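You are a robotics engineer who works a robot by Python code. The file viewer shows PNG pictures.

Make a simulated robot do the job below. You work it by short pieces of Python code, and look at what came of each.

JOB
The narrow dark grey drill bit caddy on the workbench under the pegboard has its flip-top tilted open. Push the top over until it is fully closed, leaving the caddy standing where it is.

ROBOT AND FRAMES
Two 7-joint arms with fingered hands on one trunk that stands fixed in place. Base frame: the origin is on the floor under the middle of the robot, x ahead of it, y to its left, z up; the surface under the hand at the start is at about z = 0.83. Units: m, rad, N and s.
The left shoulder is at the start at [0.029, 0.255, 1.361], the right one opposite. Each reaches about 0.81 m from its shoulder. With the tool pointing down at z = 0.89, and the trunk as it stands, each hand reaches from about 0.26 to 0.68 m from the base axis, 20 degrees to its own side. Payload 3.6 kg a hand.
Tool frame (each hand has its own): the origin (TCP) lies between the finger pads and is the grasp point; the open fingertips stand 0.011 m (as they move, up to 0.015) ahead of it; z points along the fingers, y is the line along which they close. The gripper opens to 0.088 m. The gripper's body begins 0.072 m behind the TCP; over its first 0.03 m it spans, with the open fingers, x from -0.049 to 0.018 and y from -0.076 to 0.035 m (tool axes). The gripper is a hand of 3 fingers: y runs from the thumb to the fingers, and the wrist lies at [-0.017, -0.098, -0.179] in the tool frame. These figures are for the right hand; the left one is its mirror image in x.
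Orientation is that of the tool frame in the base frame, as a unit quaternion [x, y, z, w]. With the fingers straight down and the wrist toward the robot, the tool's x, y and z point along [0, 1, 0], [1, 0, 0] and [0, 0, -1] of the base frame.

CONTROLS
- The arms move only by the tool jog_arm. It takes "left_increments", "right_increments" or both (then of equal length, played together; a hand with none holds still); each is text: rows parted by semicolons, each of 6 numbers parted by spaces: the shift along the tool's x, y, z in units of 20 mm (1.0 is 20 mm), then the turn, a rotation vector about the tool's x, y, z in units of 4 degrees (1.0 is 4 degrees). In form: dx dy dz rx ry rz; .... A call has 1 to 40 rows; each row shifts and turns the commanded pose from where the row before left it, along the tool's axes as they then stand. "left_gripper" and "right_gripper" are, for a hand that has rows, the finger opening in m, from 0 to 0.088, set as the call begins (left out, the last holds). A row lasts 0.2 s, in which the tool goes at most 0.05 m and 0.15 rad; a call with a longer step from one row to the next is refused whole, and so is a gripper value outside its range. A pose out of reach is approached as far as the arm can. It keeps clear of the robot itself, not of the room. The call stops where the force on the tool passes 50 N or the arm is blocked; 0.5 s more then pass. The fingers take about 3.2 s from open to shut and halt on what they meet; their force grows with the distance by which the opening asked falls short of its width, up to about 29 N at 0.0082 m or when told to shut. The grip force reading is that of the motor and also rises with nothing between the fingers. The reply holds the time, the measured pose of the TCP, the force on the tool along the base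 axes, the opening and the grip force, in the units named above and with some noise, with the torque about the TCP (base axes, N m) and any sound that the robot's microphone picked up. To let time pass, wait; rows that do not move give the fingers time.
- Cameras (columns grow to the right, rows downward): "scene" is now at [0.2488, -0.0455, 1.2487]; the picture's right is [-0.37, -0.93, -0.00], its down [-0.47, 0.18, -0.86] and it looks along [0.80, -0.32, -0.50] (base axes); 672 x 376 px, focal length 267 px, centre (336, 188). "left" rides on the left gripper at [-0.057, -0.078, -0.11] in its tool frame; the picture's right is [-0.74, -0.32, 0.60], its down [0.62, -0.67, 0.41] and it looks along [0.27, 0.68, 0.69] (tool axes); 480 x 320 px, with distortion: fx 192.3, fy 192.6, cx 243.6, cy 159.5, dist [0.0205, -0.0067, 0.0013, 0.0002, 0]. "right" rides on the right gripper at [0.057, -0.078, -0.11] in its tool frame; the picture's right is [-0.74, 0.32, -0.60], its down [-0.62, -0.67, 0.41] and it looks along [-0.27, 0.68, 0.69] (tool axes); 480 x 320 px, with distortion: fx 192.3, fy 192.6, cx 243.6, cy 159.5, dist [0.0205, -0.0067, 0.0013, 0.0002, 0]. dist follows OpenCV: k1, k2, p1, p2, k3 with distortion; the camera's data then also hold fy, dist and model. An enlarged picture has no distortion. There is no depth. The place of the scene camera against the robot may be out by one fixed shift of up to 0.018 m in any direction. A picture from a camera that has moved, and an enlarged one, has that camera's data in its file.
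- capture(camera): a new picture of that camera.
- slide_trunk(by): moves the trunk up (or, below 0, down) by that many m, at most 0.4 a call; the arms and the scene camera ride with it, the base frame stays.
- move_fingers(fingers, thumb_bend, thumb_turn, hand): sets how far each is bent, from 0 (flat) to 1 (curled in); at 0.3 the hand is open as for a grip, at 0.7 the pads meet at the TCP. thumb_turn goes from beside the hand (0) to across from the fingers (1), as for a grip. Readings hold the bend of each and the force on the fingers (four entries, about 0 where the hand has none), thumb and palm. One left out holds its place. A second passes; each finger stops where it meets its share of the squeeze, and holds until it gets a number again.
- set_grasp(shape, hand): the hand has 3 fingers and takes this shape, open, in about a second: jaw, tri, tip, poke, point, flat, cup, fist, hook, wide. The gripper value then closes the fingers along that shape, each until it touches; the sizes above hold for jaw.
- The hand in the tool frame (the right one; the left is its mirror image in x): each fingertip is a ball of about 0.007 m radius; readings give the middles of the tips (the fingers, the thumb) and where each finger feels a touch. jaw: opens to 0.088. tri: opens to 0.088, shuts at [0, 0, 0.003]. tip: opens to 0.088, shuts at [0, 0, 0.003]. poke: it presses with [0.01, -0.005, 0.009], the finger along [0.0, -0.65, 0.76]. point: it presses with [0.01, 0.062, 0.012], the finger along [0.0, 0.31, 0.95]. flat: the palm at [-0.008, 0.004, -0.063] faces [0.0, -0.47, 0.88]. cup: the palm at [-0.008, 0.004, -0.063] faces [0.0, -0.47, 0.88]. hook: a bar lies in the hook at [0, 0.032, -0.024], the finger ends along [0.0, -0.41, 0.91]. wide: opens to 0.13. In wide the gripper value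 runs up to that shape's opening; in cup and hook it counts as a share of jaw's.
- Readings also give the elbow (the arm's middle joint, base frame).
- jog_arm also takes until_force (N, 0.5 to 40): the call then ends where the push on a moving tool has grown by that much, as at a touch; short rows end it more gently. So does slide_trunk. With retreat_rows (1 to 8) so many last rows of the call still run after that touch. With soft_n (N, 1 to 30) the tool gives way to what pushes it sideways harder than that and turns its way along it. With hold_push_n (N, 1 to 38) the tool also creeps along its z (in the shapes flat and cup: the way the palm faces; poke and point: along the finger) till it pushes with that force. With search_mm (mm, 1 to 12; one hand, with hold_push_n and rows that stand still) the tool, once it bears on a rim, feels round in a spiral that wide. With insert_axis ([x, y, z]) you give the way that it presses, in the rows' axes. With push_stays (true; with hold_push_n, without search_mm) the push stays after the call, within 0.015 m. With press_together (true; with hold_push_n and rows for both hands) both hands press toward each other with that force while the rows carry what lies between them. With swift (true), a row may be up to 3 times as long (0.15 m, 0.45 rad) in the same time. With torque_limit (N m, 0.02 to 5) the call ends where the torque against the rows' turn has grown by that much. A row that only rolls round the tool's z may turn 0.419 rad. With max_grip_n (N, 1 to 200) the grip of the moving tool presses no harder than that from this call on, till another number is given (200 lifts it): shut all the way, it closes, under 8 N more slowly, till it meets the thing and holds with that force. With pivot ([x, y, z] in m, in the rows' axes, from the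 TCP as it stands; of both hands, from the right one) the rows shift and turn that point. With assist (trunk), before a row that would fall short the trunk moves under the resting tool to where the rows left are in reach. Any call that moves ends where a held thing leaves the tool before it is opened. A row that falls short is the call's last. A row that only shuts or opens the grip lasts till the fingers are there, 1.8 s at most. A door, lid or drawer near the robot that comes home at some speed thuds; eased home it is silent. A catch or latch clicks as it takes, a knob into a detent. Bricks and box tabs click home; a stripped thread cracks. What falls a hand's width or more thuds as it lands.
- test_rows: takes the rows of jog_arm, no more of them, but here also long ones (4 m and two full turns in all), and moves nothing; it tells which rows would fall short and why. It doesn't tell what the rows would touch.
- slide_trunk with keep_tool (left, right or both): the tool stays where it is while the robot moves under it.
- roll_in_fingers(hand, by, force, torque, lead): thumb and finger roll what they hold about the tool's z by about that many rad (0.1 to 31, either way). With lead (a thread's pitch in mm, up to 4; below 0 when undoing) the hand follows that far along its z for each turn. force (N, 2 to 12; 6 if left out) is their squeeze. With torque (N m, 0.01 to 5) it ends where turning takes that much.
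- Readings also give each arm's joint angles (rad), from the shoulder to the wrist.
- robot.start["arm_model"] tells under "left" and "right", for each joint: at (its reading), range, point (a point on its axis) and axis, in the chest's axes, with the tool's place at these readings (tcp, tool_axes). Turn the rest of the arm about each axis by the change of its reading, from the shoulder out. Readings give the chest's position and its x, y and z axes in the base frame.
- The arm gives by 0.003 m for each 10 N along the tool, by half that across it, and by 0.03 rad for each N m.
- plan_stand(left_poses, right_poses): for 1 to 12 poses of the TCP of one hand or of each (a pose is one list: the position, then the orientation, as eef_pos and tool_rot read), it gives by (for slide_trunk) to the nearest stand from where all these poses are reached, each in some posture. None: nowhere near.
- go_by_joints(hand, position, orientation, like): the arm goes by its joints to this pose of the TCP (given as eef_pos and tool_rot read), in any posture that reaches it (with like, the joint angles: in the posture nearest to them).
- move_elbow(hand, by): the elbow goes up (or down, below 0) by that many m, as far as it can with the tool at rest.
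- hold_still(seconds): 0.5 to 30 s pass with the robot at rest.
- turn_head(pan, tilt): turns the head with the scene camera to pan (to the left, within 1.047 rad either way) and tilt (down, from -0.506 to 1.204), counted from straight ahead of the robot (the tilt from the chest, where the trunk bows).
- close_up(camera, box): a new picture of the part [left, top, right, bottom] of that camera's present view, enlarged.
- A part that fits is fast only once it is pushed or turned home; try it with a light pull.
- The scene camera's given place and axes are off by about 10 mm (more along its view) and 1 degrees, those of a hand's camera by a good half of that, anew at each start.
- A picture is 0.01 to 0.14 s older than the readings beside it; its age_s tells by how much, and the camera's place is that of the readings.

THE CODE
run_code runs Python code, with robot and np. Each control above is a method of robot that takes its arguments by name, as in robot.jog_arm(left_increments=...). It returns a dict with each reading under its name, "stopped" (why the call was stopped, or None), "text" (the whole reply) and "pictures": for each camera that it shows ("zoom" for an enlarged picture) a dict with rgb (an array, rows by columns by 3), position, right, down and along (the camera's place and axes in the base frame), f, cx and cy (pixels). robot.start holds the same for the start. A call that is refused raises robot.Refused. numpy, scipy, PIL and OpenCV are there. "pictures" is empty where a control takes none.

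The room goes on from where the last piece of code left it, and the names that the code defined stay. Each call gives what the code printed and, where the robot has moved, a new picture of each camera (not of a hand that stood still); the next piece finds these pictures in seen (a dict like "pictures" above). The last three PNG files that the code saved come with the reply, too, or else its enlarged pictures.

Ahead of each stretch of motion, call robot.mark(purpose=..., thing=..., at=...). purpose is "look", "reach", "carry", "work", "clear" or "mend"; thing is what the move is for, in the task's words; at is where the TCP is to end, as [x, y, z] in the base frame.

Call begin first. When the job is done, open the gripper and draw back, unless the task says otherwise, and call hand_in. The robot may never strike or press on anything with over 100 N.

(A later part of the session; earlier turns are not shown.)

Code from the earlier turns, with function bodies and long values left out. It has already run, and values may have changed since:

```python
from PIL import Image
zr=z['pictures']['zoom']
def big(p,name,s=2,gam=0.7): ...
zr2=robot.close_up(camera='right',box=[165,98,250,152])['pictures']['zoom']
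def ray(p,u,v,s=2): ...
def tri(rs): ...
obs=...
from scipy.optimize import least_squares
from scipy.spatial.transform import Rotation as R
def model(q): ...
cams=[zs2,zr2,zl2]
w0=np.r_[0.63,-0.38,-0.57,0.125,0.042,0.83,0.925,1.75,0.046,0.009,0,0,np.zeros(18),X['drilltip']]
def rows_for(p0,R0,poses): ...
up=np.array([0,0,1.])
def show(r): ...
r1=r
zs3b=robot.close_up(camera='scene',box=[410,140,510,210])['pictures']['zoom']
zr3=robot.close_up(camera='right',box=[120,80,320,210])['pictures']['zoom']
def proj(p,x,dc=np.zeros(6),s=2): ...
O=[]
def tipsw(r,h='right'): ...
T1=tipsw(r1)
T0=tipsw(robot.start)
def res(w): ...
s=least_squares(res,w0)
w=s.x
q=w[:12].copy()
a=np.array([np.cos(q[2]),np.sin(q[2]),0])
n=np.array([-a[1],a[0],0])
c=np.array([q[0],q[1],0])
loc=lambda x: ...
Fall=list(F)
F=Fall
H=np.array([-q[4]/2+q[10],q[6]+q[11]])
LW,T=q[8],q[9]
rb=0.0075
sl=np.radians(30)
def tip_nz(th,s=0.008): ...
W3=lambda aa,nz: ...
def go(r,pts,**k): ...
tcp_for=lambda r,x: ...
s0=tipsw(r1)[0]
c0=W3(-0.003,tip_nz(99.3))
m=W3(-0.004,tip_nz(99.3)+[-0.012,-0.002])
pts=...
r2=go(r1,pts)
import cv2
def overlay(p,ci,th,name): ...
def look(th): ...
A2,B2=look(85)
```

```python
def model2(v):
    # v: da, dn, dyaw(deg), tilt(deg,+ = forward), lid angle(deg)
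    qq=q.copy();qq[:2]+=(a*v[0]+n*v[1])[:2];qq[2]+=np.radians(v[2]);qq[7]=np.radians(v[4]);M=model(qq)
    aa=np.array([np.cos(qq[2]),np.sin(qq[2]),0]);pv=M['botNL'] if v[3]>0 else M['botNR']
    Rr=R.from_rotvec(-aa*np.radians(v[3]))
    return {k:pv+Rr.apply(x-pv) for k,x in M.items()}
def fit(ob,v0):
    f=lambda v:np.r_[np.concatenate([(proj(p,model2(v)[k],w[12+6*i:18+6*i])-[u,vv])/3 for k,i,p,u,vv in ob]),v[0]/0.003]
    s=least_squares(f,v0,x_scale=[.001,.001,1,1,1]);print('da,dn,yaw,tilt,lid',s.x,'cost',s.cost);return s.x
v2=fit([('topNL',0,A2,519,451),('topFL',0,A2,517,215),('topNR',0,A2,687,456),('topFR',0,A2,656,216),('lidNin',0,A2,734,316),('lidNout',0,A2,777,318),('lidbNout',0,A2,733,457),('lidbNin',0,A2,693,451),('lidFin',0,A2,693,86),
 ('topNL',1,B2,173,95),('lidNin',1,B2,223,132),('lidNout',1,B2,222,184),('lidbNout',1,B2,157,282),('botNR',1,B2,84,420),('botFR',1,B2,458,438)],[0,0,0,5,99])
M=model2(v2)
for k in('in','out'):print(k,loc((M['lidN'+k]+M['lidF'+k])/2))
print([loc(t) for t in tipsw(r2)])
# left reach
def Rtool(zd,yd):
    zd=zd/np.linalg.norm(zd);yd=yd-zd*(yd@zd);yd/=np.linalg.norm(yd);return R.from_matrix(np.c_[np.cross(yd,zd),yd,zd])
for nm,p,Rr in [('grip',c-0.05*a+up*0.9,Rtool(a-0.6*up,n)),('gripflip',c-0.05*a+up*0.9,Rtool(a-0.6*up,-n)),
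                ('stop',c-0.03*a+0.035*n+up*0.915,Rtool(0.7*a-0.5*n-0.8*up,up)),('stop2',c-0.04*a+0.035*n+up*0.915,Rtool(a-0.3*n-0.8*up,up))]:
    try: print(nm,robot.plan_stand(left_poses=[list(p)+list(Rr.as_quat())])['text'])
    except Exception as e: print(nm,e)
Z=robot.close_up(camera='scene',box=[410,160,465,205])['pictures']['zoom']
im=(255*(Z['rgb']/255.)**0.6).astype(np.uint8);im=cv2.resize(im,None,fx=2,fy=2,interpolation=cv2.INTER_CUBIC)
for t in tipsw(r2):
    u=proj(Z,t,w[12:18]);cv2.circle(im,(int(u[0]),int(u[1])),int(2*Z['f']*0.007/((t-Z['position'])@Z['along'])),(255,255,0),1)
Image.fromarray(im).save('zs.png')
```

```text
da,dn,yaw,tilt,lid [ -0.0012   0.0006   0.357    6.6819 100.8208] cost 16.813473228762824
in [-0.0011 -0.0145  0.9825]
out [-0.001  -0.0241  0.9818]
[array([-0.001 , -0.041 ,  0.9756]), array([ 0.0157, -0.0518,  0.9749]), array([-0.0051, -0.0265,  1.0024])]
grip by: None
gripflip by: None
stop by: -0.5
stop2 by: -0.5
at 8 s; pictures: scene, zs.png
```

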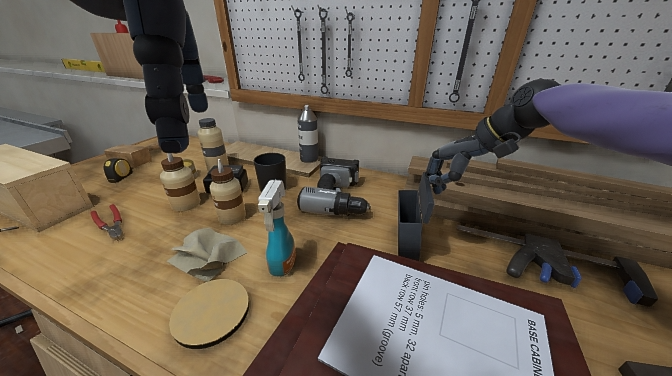

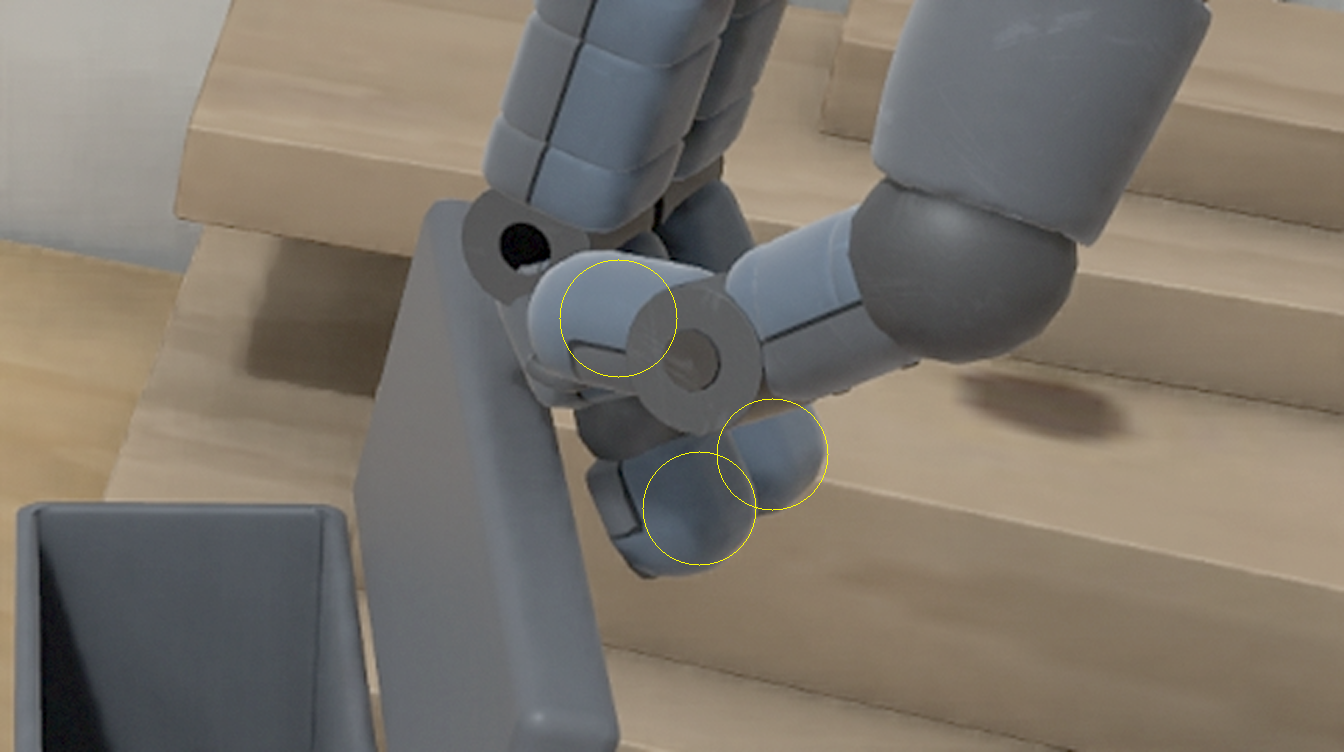

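```python
nz=[(-0.0435,0.9755),(-0.0465,0.9758),(-0.049,0.9768),(-0.051,0.9785),(-0.0522,0.982),(-0.051,0.987),(-0.047,0.9908),(-0.042,0.992),(-0.0375,0.991)]
pts=[W3(aa,x) for aa,x in zip([-.001,-.001,-.001,-.001,-.002,-.004,-.006,-.007,-.007],nz)]
robot.mark(purpose='mend',thing='drill bit caddy',at=tcp_for(r2,pts[-1]))
r3=go(r2,pts);show(r3)
A3,B3=look(100)
def zoomtip(r,th,box=[400,160,465,215]):
    Z=robot.close_up(camera='scene',box=box)['pictures']['zoom']
    im=(255*(Z['rgb']/255.)**0.6).astype(np.uint8);im=cv2.resize(im,None,fx=2,fy=2,interpolation=cv2.INTER_CUBIC)
    for t in tipsw(r)[:2]:
        u=proj(Z,t,w[12:18]);cv2.circle(im,(int(u[0]),int(u[1])),int(2*Z['f']*0.007/((t-Z['position'])@Z['along'])),(255,255,0),1)
    M=model2([0,0,0,0,th]);aa=loc(tipsw(r)[0])[0]
    for k in('in','out'):
        u=proj(Z,(M['lidN'+k]+M['lidF'+k])/2+a*aa,w[12:18]);cv2.circle(im,(int(u[0]),int(u[1])),3,(255,0,0),-1)
    Image.fromarray(im).save('zt.png');return Z
Z3=zoomtip(r3,100)
```

```text
stopped None
time: 10.5
right_eef_pos: [0.5981, -0.4231, 0.9975]
right_tool_rot: [0.539, 0.842, -0.002, -0.001]
right_contact_force: [0.4, -0.7, 0.8]
right_moment: [0.0, 0.0, -0.02]
right_opening: 0.0825
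right_grip_force: 0.1
right_shape: point
right_bend: [0.66, 0.91, 0.57]
right_finger forces: [0.1, 0.0, 0.0, 0.1, 0.0, 0.0]
right_fingertips: [[0.01, 0.0085, 0.006], [-0.0096, 0.0086, 0.0063], [0.0209, 0.018, -0.022]]
right_joint angles: [0.813, 0.667, -0.503, 0.925, 1.154, -1.011, -0.602]
right_elbow: [0.2298, -0.4381, 1.2002]
right joints allow a turn about the tool's z of: [2.094, -0.349]
trunk travel left (down, up): [-0.503, 0.254]
chest position: [0.0116, -0.0034, 1.3602]
chest axes: [[0.9997, 0.0, -0.0258], [0.0, 1.0, 0.0013], [0.0258, -0.0013, 0.9997]]
head pan, tilt: [-0.375, 0.524]
tips a,n,z [[-0.0059 -0.0354  0.9915]
 [ 0.0107 -0.0458  0.9912]
 [-0.01   -0.0214  1.0194]]
at 10 s; pictures: scene, right, zs.png, zr.png, zt.png
```

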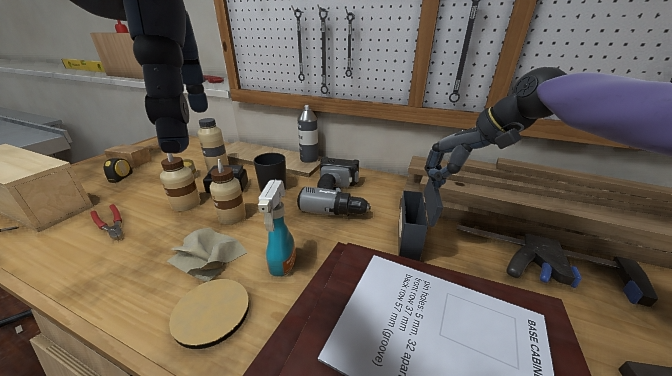

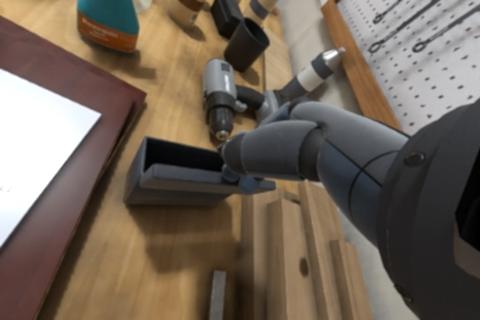

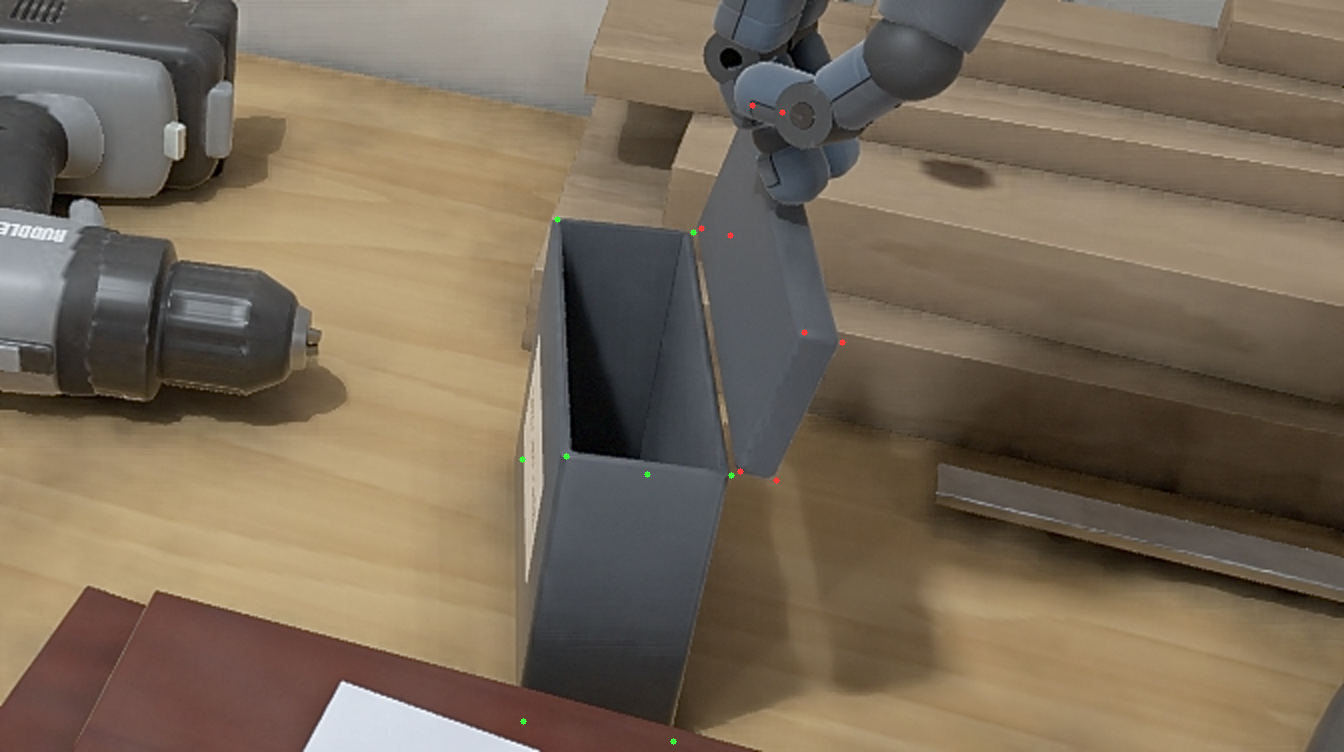

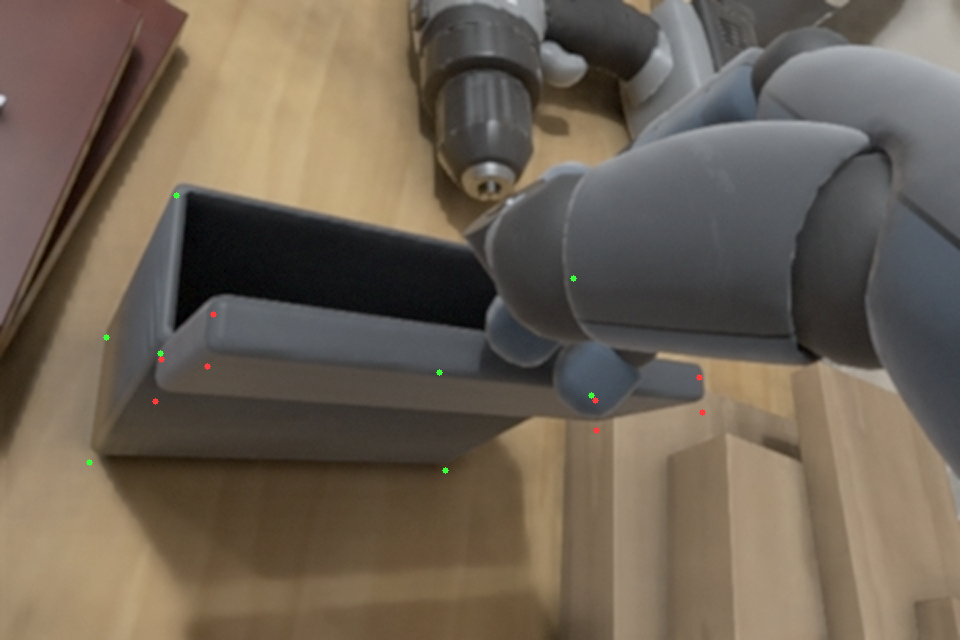

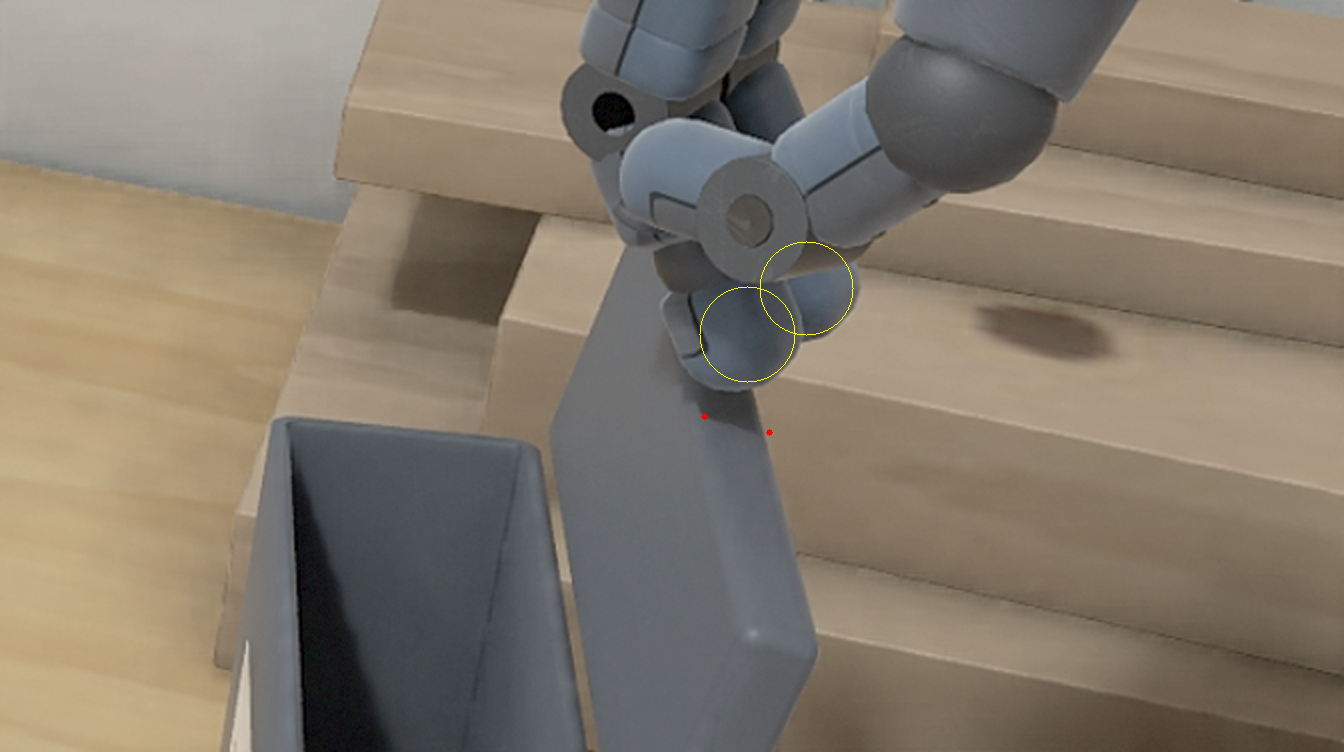

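```python
s0=tipsw(r3)[0]
pts=[s0+n*dn-up*dz for dn,dz in [(0.0005,0.002),(0.001,0.004),(0.0013,0.005),(0.0016,0.006),(0.002,0.007),(0.0024,0.008),(0.0028,0.009),(0.0032,0.010)]]
robot.mark(purpose='work',thing='flip-top of the drill bit caddy',at=tcp_for(r3,pts[-1]))
r4=go(r3,pts,until_force=4);show(r4)
A4,B4=look(100);Z4=zoomtip(r4,100)
```

```text
stopped stopped in row 6 (right hand): the force on the tool changed by as much as was asked; the commanded pose now lies on the row's line, as far along as the tool got
time: 12.2
right_eef_pos: [0.5966, -0.4225, 0.9933]
right_tool_rot: [0.539, 0.842, -0.001, 0.0]
right_contact_force: [-0.7, -0.4, 3.2]
right_moment: [0.05, -0.02, 0.01]
right_opening: 0.0825
right_grip_force: 0.0
right_shape: point
right_bend: [0.61, 0.97, 0.56]
right_finger forces: [3.0, 0.1, 0.0, 0.1, 0.0, 0.1]
right_fingertips: [[0.0103, 0.0148, 0.0069], [-0.0097, 0.0152, 0.0072], [0.0211, 0.0208, -0.0221]]
right_touch: [[0.0126, 0.0168, 0.0149], -, -]
right_joint angles: [0.812, 0.661, -0.501, 0.916, 1.155, -1.005, -0.611]
right_elbow: [0.2261, -0.4353, 1.198]
right joints allow a turn about the tool's z of: [2.094, -0.349]
trunk travel left (down, up): [-0.503, 0.255]
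chest position: [0.0111, -0.0033, 1.3602]
chest axes: [[0.9997, 0.0001, -0.0255], [0.0, 1.0, 0.0012], [0.0255, -0.0012, 0.9997]]
head pan, tilt: [-0.375, 0.524]
stopped in row 6 (right hand): the force on the tool changed by as much as was asked; the commanded pose now lies on the row's line, as far along as the tool got
tips a,n,z [[-0.0043 -0.0302  0.9864]
 [ 0.0128 -0.0405  0.9861]
 [-0.0103 -0.0193  1.0153]]
at 12 s; pictures: scene, zs.png, zr.png, zt.png
```

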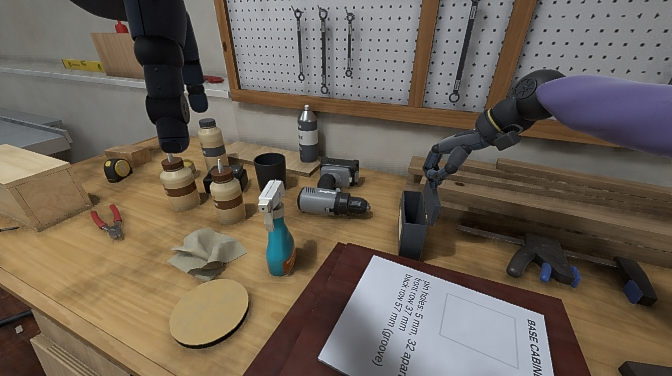

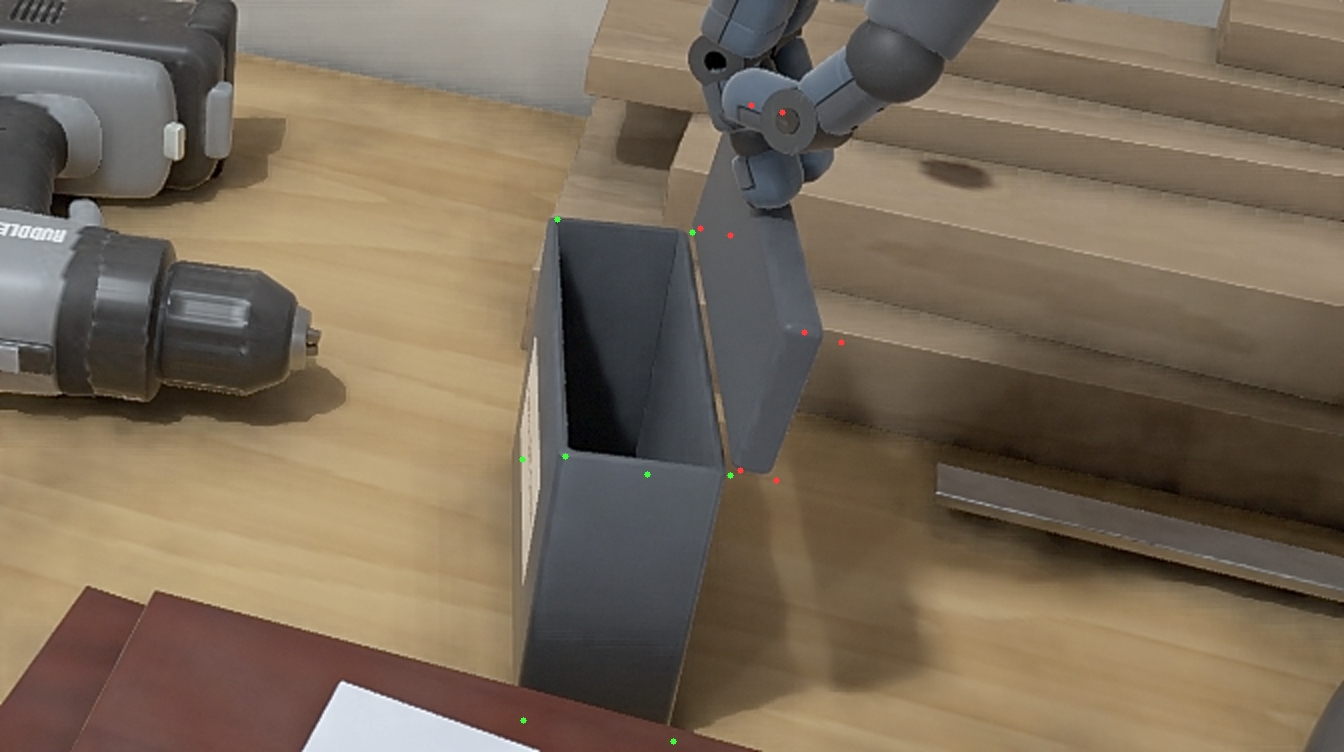

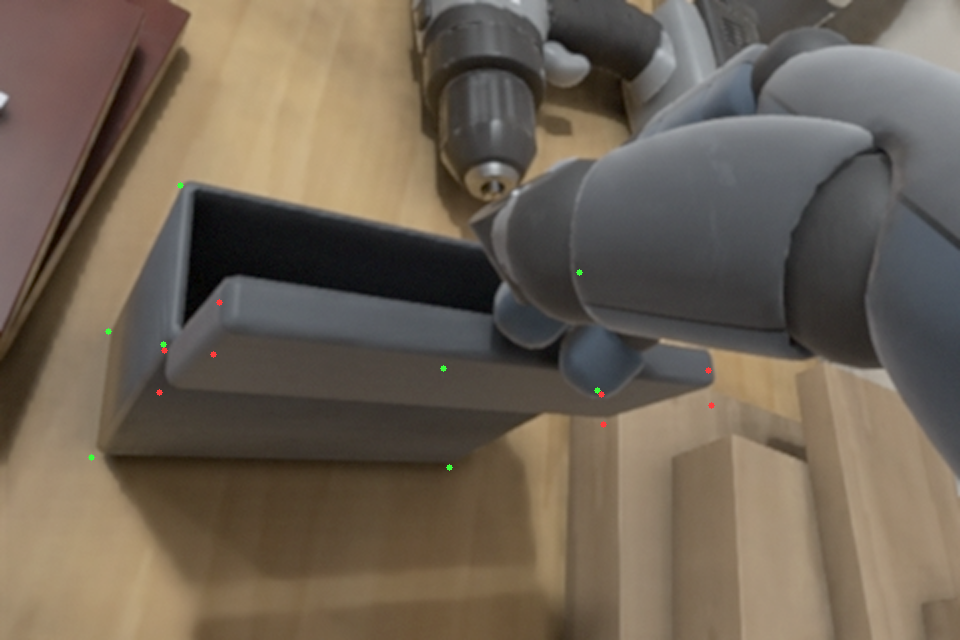

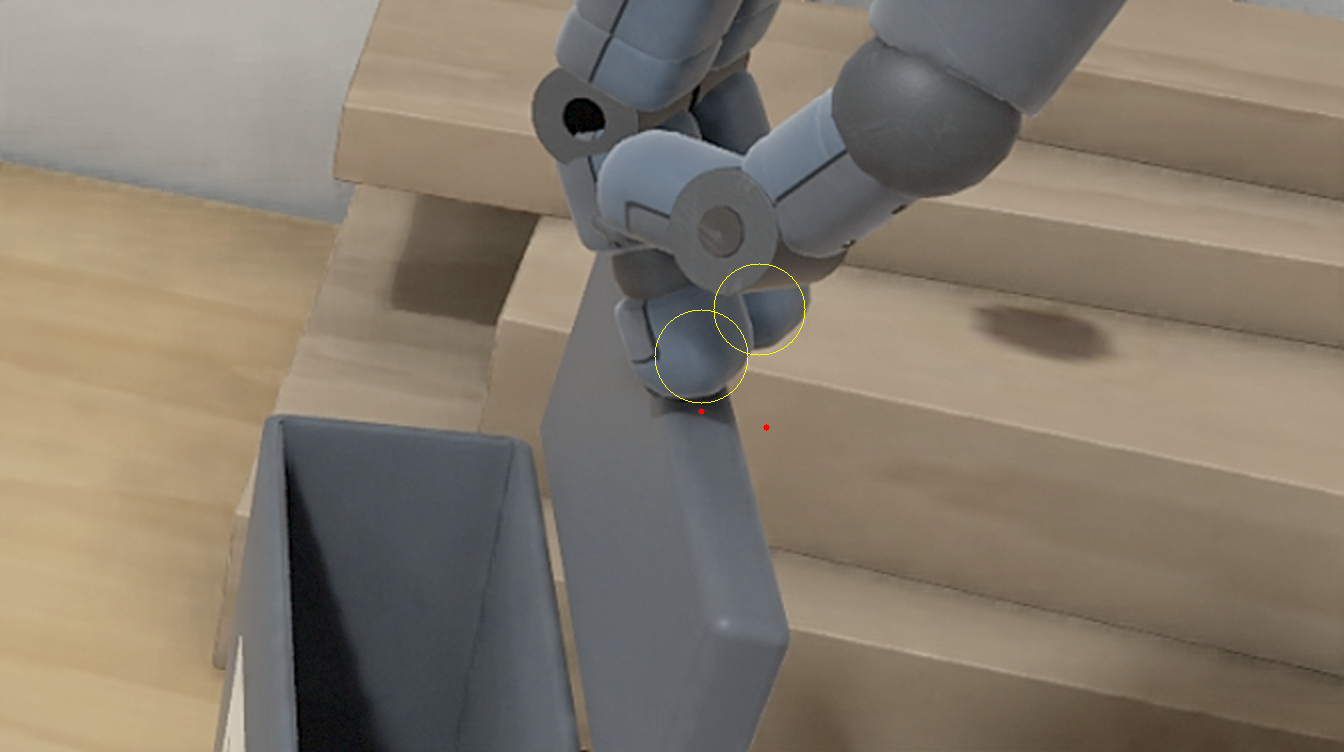

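```python
robot.mark(purpose='work',thing='flip-top of the drill bit caddy',at=list(r4['right_eef_pos']))
r5=robot.move_fingers(fingers=0.61,thumb_bend=0.9,thumb_turn=0.5,hand='right');show(r5)
A5,B5=look(95);Z5=zoomtip(r5,95)
```

```text
stopped None
time: 13.3
right_eef_pos: [0.5968, -0.4219, 0.992]
right_tool_rot: [0.539, 0.842, -0.002, -0.001]
right_contact_force: [-0.5, -0.6, 0.4]
right_mean force: [-0.35, 0.12, 1.77]
right_moment: [-0.03, -0.02, 0.01]
right_opening: 0.0215
right_grip_force: 0.1
right_shape: fingers
right_bend: [0.55, 0.98, 0.38]
right_finger forces: [0.0, 0.0, 0.1, 0.0, 0.0, 0.0]
right_fingertips: [[0.01, 0.0248, 0.0027], [-0.0099, 0.0235, 0.0027], [0.0343, 0.0227, -0.0252]]
right_joint angles: [0.808, 0.66, -0.503, 0.915, 1.154, -1.002, -0.609]
right_elbow: [0.2265, -0.4342, 1.1997]
trunk travel left (down, up): [-0.503, 0.255]
chest position: [0.0115, -0.0034, 1.3602]
chest axes: [[0.9997, 0.0001, -0.0258], [0.0, 1.0, 0.0013], [0.0258, -0.0013, 0.9997]]
head pan, tilt: [-0.375, 0.524]
tips a,n,z [[ 0.0011 -0.0213  0.9892]
 [ 0.0172 -0.033   0.9892]
 [-0.0205 -0.01    1.0171]]
at 13 s; pictures: scene, right, zs.png, zr.png, zt.png
```

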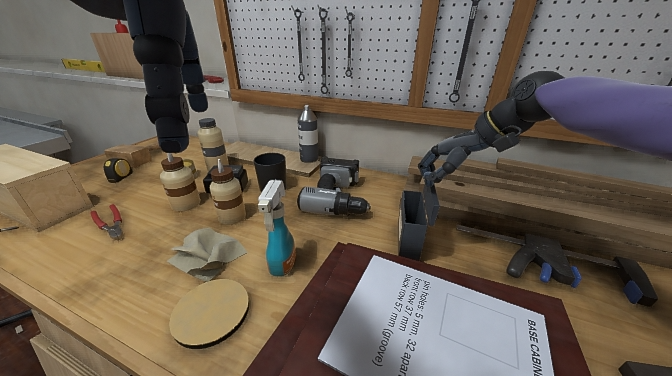

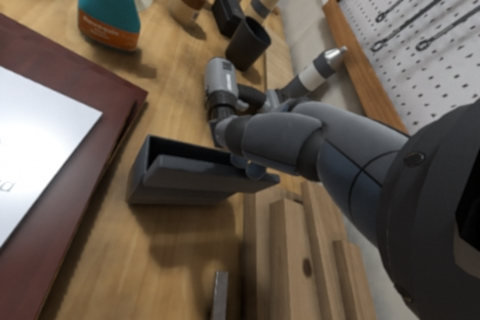

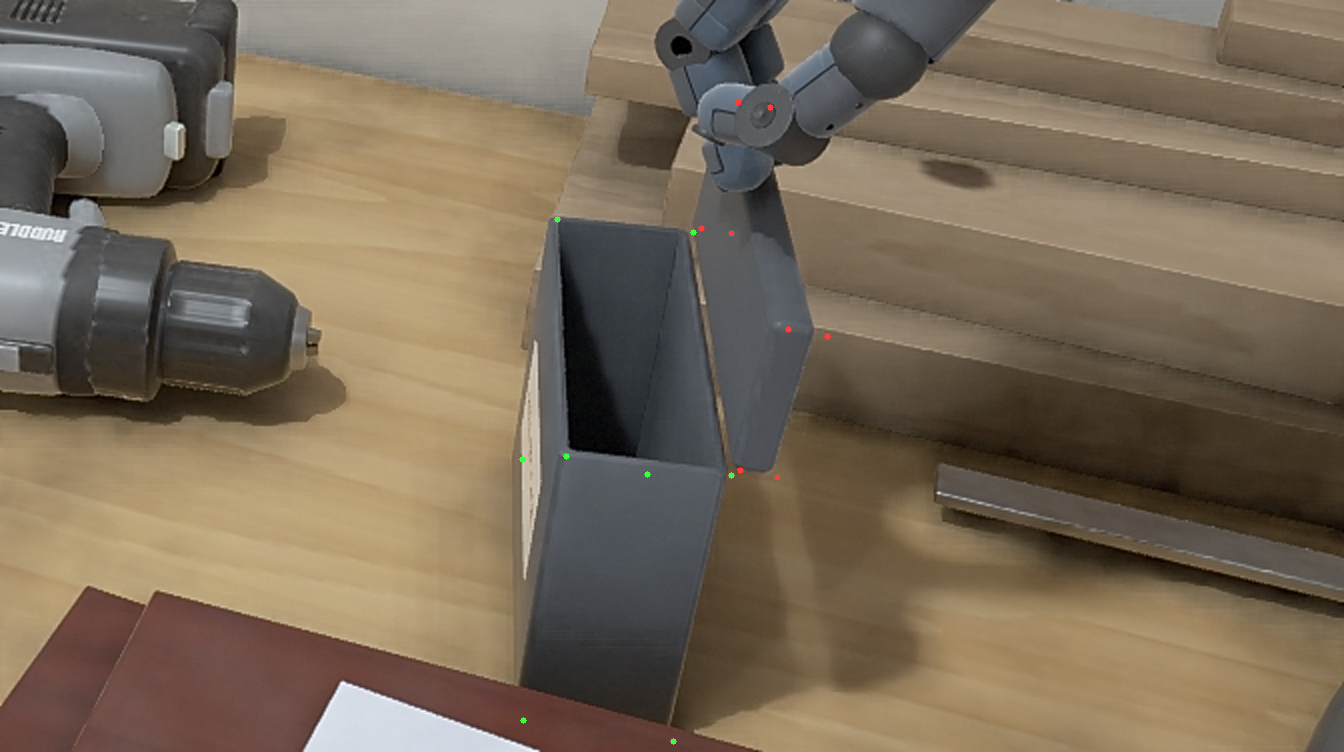

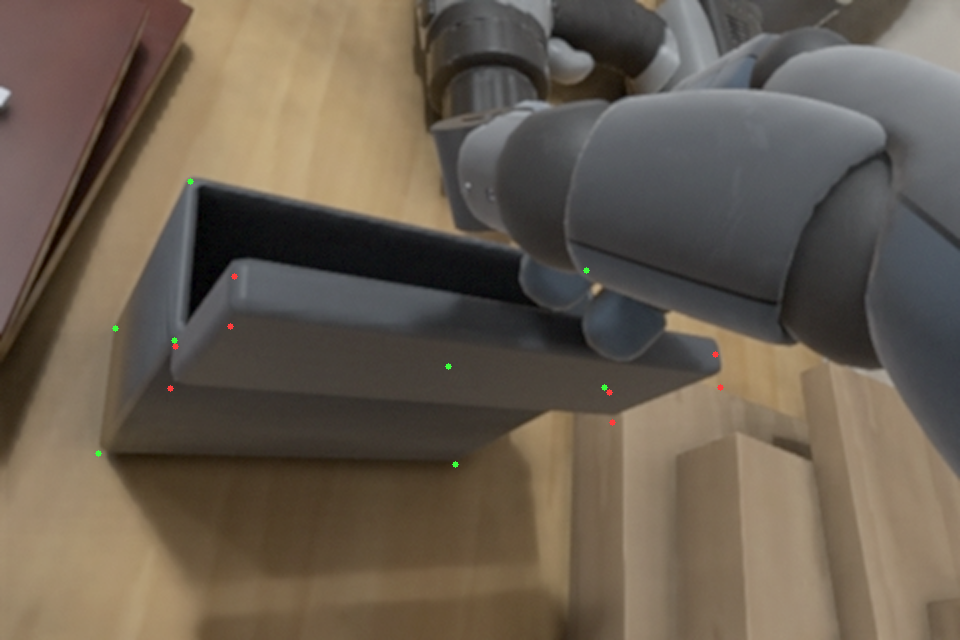

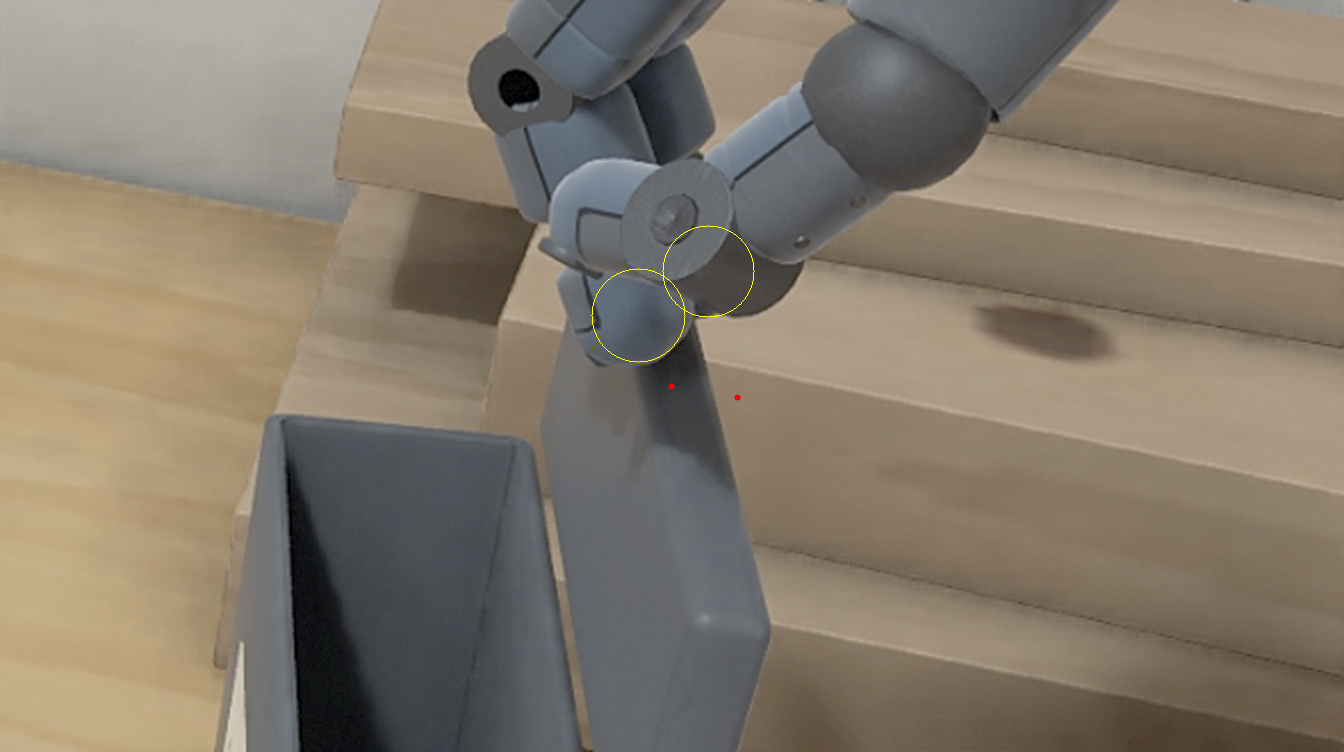

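```python
r6=robot.hold_still(seconds=0.5);show(r6)
v5=fit([('topNL',0,A5,561,452),('topFL',0,A5,550,217),('topNR',0,A5,726,469),('topFR',0,A5,688,229),('lidNin',0,A5,773,324),('lidNout',0,A5,815,328),('lidbNout',0,A5,771,472),('lidbNin',0,A5,731,466),
 ('topNL',1,B5,188,177),('lidNin',1,B5,238,256),('lidNout',1,B5,237,312),('lidbNout',1,B5,171,383),('botNR',1,B5,100,454),('botFR',1,B5,458,460),('lidFin',1,B5,717,336),('lidFout',1,B5,723,371),('lidbFout',1,B5,612,414)],[0,0,0,0.2,92])
M=model2(v5)
for k in('in','out'):print(k,loc((M['lidN'+k]+M['lidF'+k])/2))
```

```text
stopped None
time: 13.8
right_eef_pos: [0.5969, -0.422, 0.9923]
right_tool_rot: [0.539, 0.842, -0.002, -0.001]
right_contact_force: [0.0, 0.1, 0.0]
right_mean force: [0.08, -0.07, 0.04]
right_moment: [-0.02, -0.01, 0.02]
right_opening: 0.0207
right_grip_force: 0.0
right_shape: fingers
right_bend: [0.55, 0.96, 0.37]
right_finger forces: [0.0, 0.0, 0.1, 0.1, 0.0, 0.0]
right_fingertips: [[0.0096, 0.0237, 0.0018], [-0.0098, 0.0242, 0.0016], [0.0339, 0.0209, -0.0229]]
right_joint angles: [0.81, 0.66, -0.503, 0.916, 1.154, -1.002, -0.609]
right_elbow: [0.2265, -0.4342, 1.1997]
trunk travel left (down, up): [-0.503, 0.255]
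chest position: [0.0116, -0.0034, 1.3602]
chest axes: [[0.9997, 0.0, -0.0258], [0.0, 1.0, 0.0013], [0.0258, -0.0013, 0.9997]]
head pan, tilt: [-0.375, 0.524]
tips a,n,z [[ 0.001  -0.0225  0.9904]
 [ 0.0176 -0.0324  0.9906]
 [-0.021  -0.0117  1.0151]]
da,dn,yaw,tilt,lid [ 0.0001  0.0002  0.4575  1.0441 93.7742] cost 8.198543281988847
in [ 0.0003 -0.0239  0.9788]
out [ 0.0004 -0.0335  0.9783]
at 14 s; pictures: scene
```

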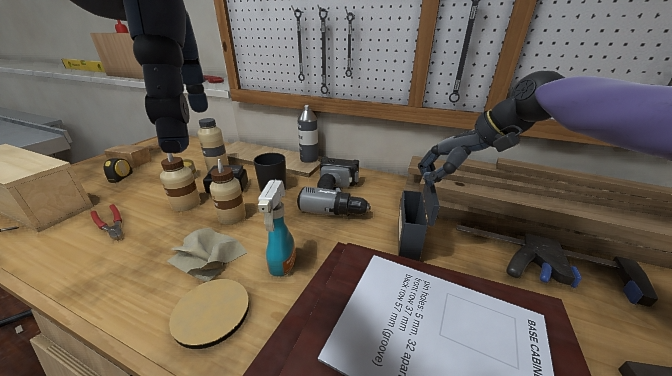

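```python
H=np.array([-0.0224,0.9313]);LW=0.0473;rc=0.002;rb=0.008
def P_(th):
    t=np.radians(th);d=np.array([np.cos(t),np.sin(t)]);o=np.array([-d[1],d[0]]);nu=np.radians(120-0.2*(93-th))
    return H+(LW-rc)*d+(T-rc)*o+(rb+rc)*np.array([np.cos(nu),np.sin(nu)])-[0.002,0]
print(P_(92.5),P_(72),P_(0))
nz=[(-0.027,0.9908),(-0.033,0.9905),(-0.0375,0.989),(-0.0387,0.987),(-0.0387,0.9858),(-0.0385,0.9848),(-0.0382,0.9838),(-0.0378,0.9828),(-0.0374,0.982),(-0.037,0.9812)]
pts=[W3(aa,x) for aa,x in zip([0,-.001]+[-.002]*8,nz)]
robot.mark(purpose='work',thing='flip-top of the drill bit caddy',at=tcp_for(r6,W3(-0.002,P_(72))))
r7=go(r6,pts,until_force=4);show(r7)
r8=r7
if r7['right_finger forces'][0]>1.5:
    s0=tipsw(r7)[0]
    pts=[s0+W3(0,P_(t))-W3(0,P_(92)) for t in (90,87.5,85,82,79,76,73)]
    r8=go(r7,pts,until_force=10);show(r8)
A8,B8=look(73);Z8=zoomtip(r8,73)
```

```text
[-0.0389  0.9849] [-0.022   0.9857] [0.0189 0.9487]
stopped stopped in row 8 (right hand): the force on the tool changed by as much as was asked; the commanded pose now lies on the row's line, as far along as the tool got
time: 16.0
right_eef_pos: [0.5855, -0.4347, 0.9888]
right_tool_rot: [0.539, 0.842, -0.002, -0.001]
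right_contact_force: [-0.2, -0.3, 0.6]
right_moment: [0.0, 0.02, -0.01]
right_opening: 0.0269
right_grip_force: 0.3
right_shape: fingers
right_bend: [0.55, 1.0, 0.18]
right_finger forces: [0.4, 0.0, 0.0, 0.1, 0.1, 0.1]
right_fingertips: [[0.0106, 0.0241, 0.001], [-0.0101, 0.0243, 0.0006], [0.0397, 0.022, -0.0256]]
right_touch: [[0.0135, 0.0245, 0.0102], -, -]
right_joint angles: [0.771, 0.693, -0.482, 0.942, 1.178, -1.002, -0.628]
right_elbow: [0.2173, -0.4416, 1.1947]
right joints allow a turn about the tool's z of: [2.269, -0.349]
trunk travel left (down, up): [-0.503, 0.255]
chest position: [0.0114, -0.0035, 1.3601]
chest axes: [[0.9997, 0.0001, -0.0257], [0.0, 1.0, 0.0013], [0.0257, -0.0013, 0.9997]]
head pan, tilt: [-0.375, 0.524]
stopped in row 8 (right hand): the force on the tool changed by as much as was asked; the commanded pose now lies on the row's line, as far along as the tool got
tips a,n,z [[-0.0023 -0.0384  0.9877]
 [ 0.0153 -0.0493  0.9881]
 [-0.028  -0.0246  1.0143]]
at 16 s; pictures: scene, right, zs.png, zr.png, zt.png
```

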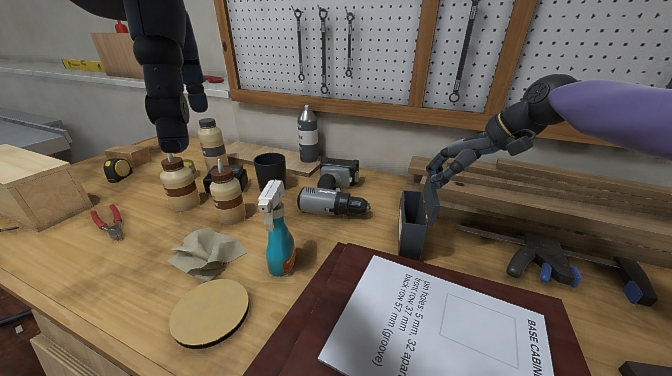

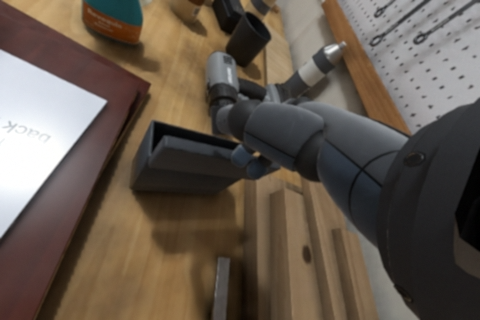

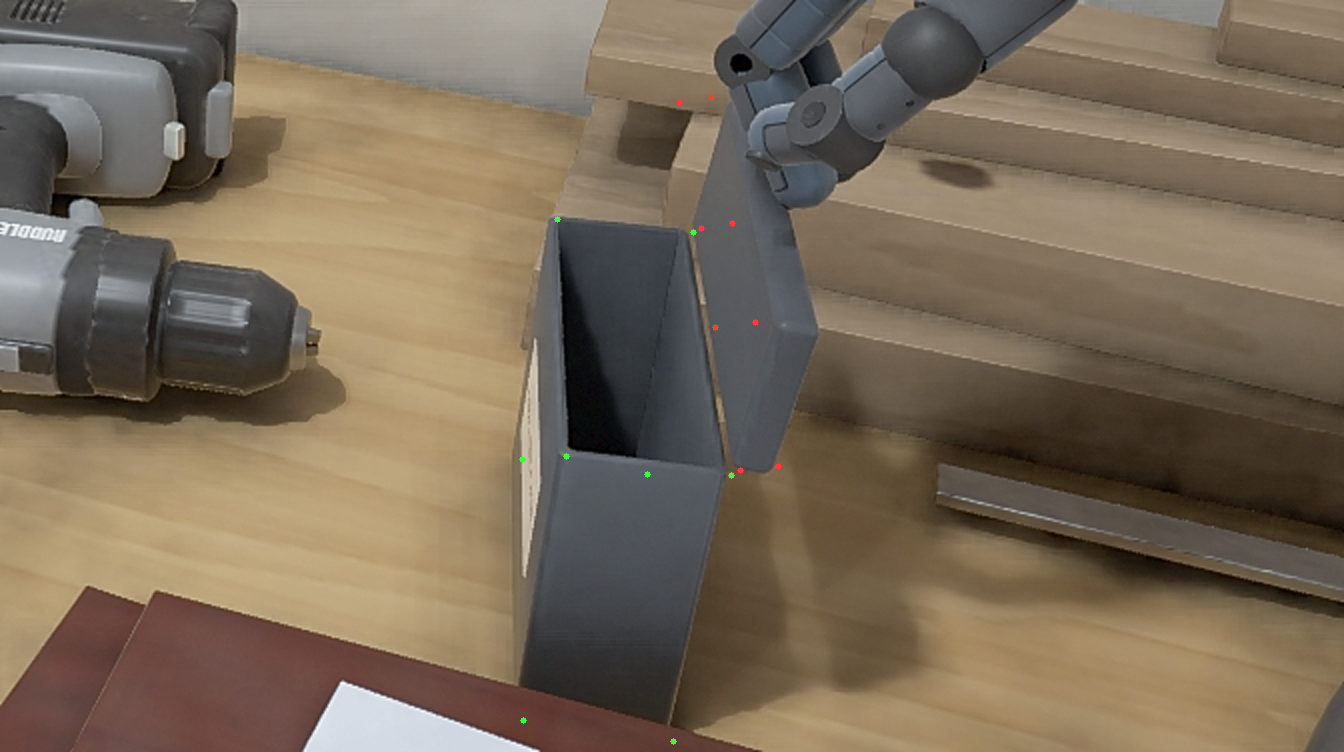

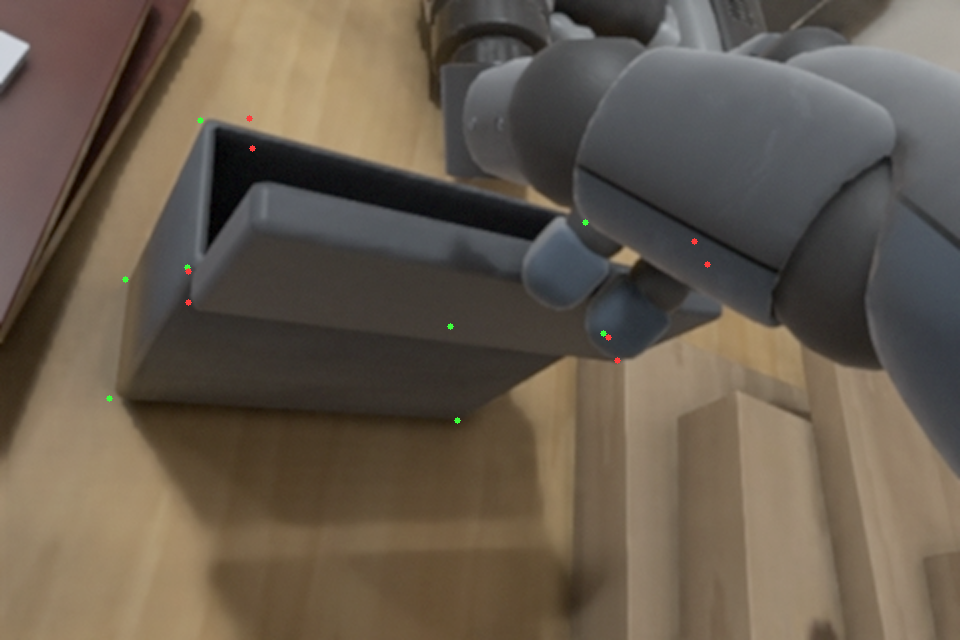

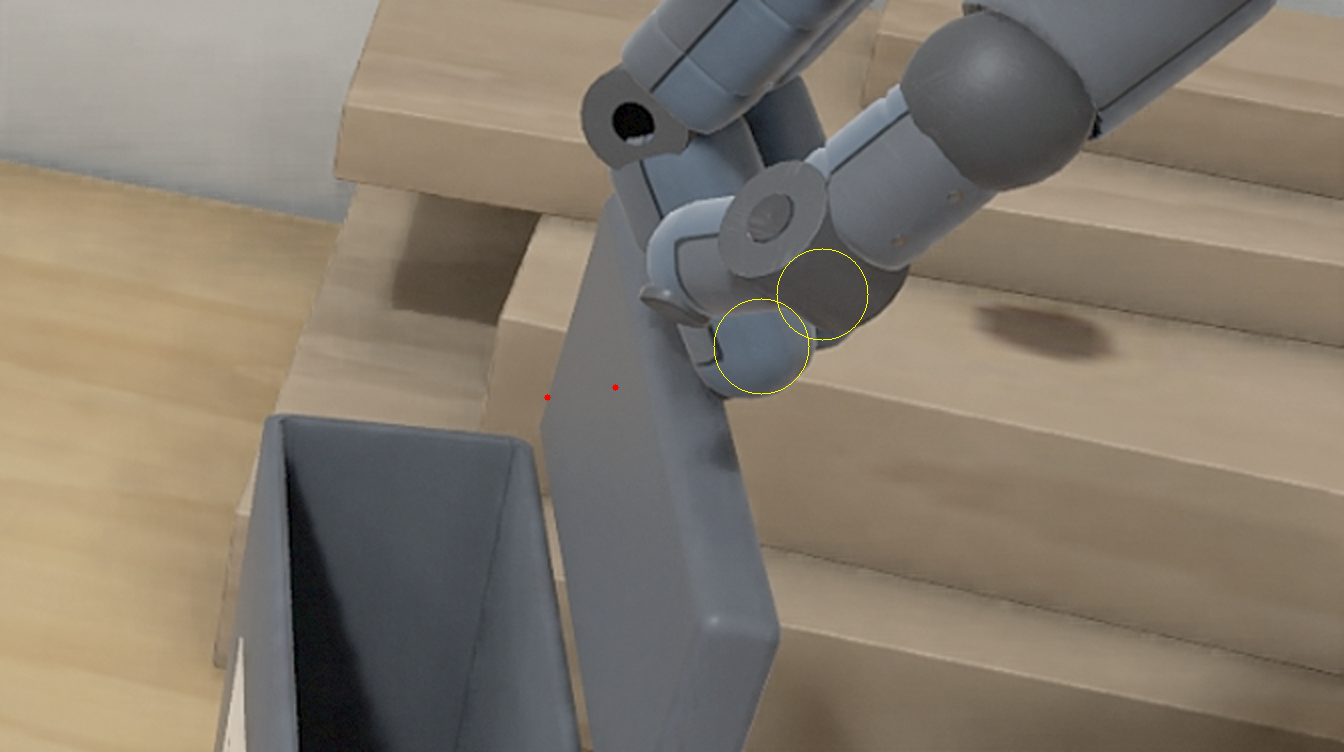

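```python
def E_(th):
    t=np.radians(th);d=np.array([np.cos(t),np.sin(t)]);o=np.array([-d[1],d[0]])
    return H+LW*d+T*o
s0=tipsw(r7)[0]
pts=[s0+W3(0,E_(t))-W3(0,E_(94.5))-up*p for t,p in [(93.8,0.0012),(92.5,0.002),(90.5,0.0022),(88,0.0022),(85,0.002),(82,0.0017),(79,0.0014),(76,0.0011)]]
robot.mark(purpose='work',thing='flip-top of the drill bit caddy',at=tcp_for(r7,pts[-1]))
r8=go(r7,pts,until_force=14);show(r8)
A8,B8=look(76);Z8=zoomtip(r8,76)
```

```text
stopped None
time: 18.1
right_eef_pos: [0.5943, -0.4215, 0.9891]
right_tool_rot: [0.539, 0.842, -0.002, -0.001]
right_contact_force: [0.8, 0.9, 0.4]
right_moment: [-0.03, 0.01, 0.03]
right_opening: 0.0286
right_grip_force: 0.1
right_shape: fingers
right_bend: [0.57, 0.9, 0.2]
right_finger forces: [0.1, 0.0, 0.0, 0.0, 0.1, 0.0]
right_fingertips: [[0.0096, 0.0234, -0.0009], [-0.0105, 0.0246, -0.0006], [0.0434, 0.024, -0.0296]]
right_joint angles: [0.789, 0.667, -0.496, 0.941, 1.15, -1.0, -0.599]
right_elbow: [0.2238, -0.4348, 1.1952]
right joints allow a turn about the tool's z of: [2.094, -0.349]
trunk travel left (down, up): [-0.503, 0.255]
chest position: [0.0115, -0.0034, 1.3602]
chest axes: [[0.9997, 0.0, -0.0258], [0.0, 1.0, 0.0013], [0.0258, -0.0013, 0.9997]]
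head pan, tilt: [-0.375, 0.524]
tips a,n,z [[-0.0016 -0.0237  0.9899]
 [ 0.016  -0.0334  0.9896]
 [-0.0298 -0.005   1.0186]]
at 18 s; pictures: scene, right, zs.png, zr.png, zt.png
```

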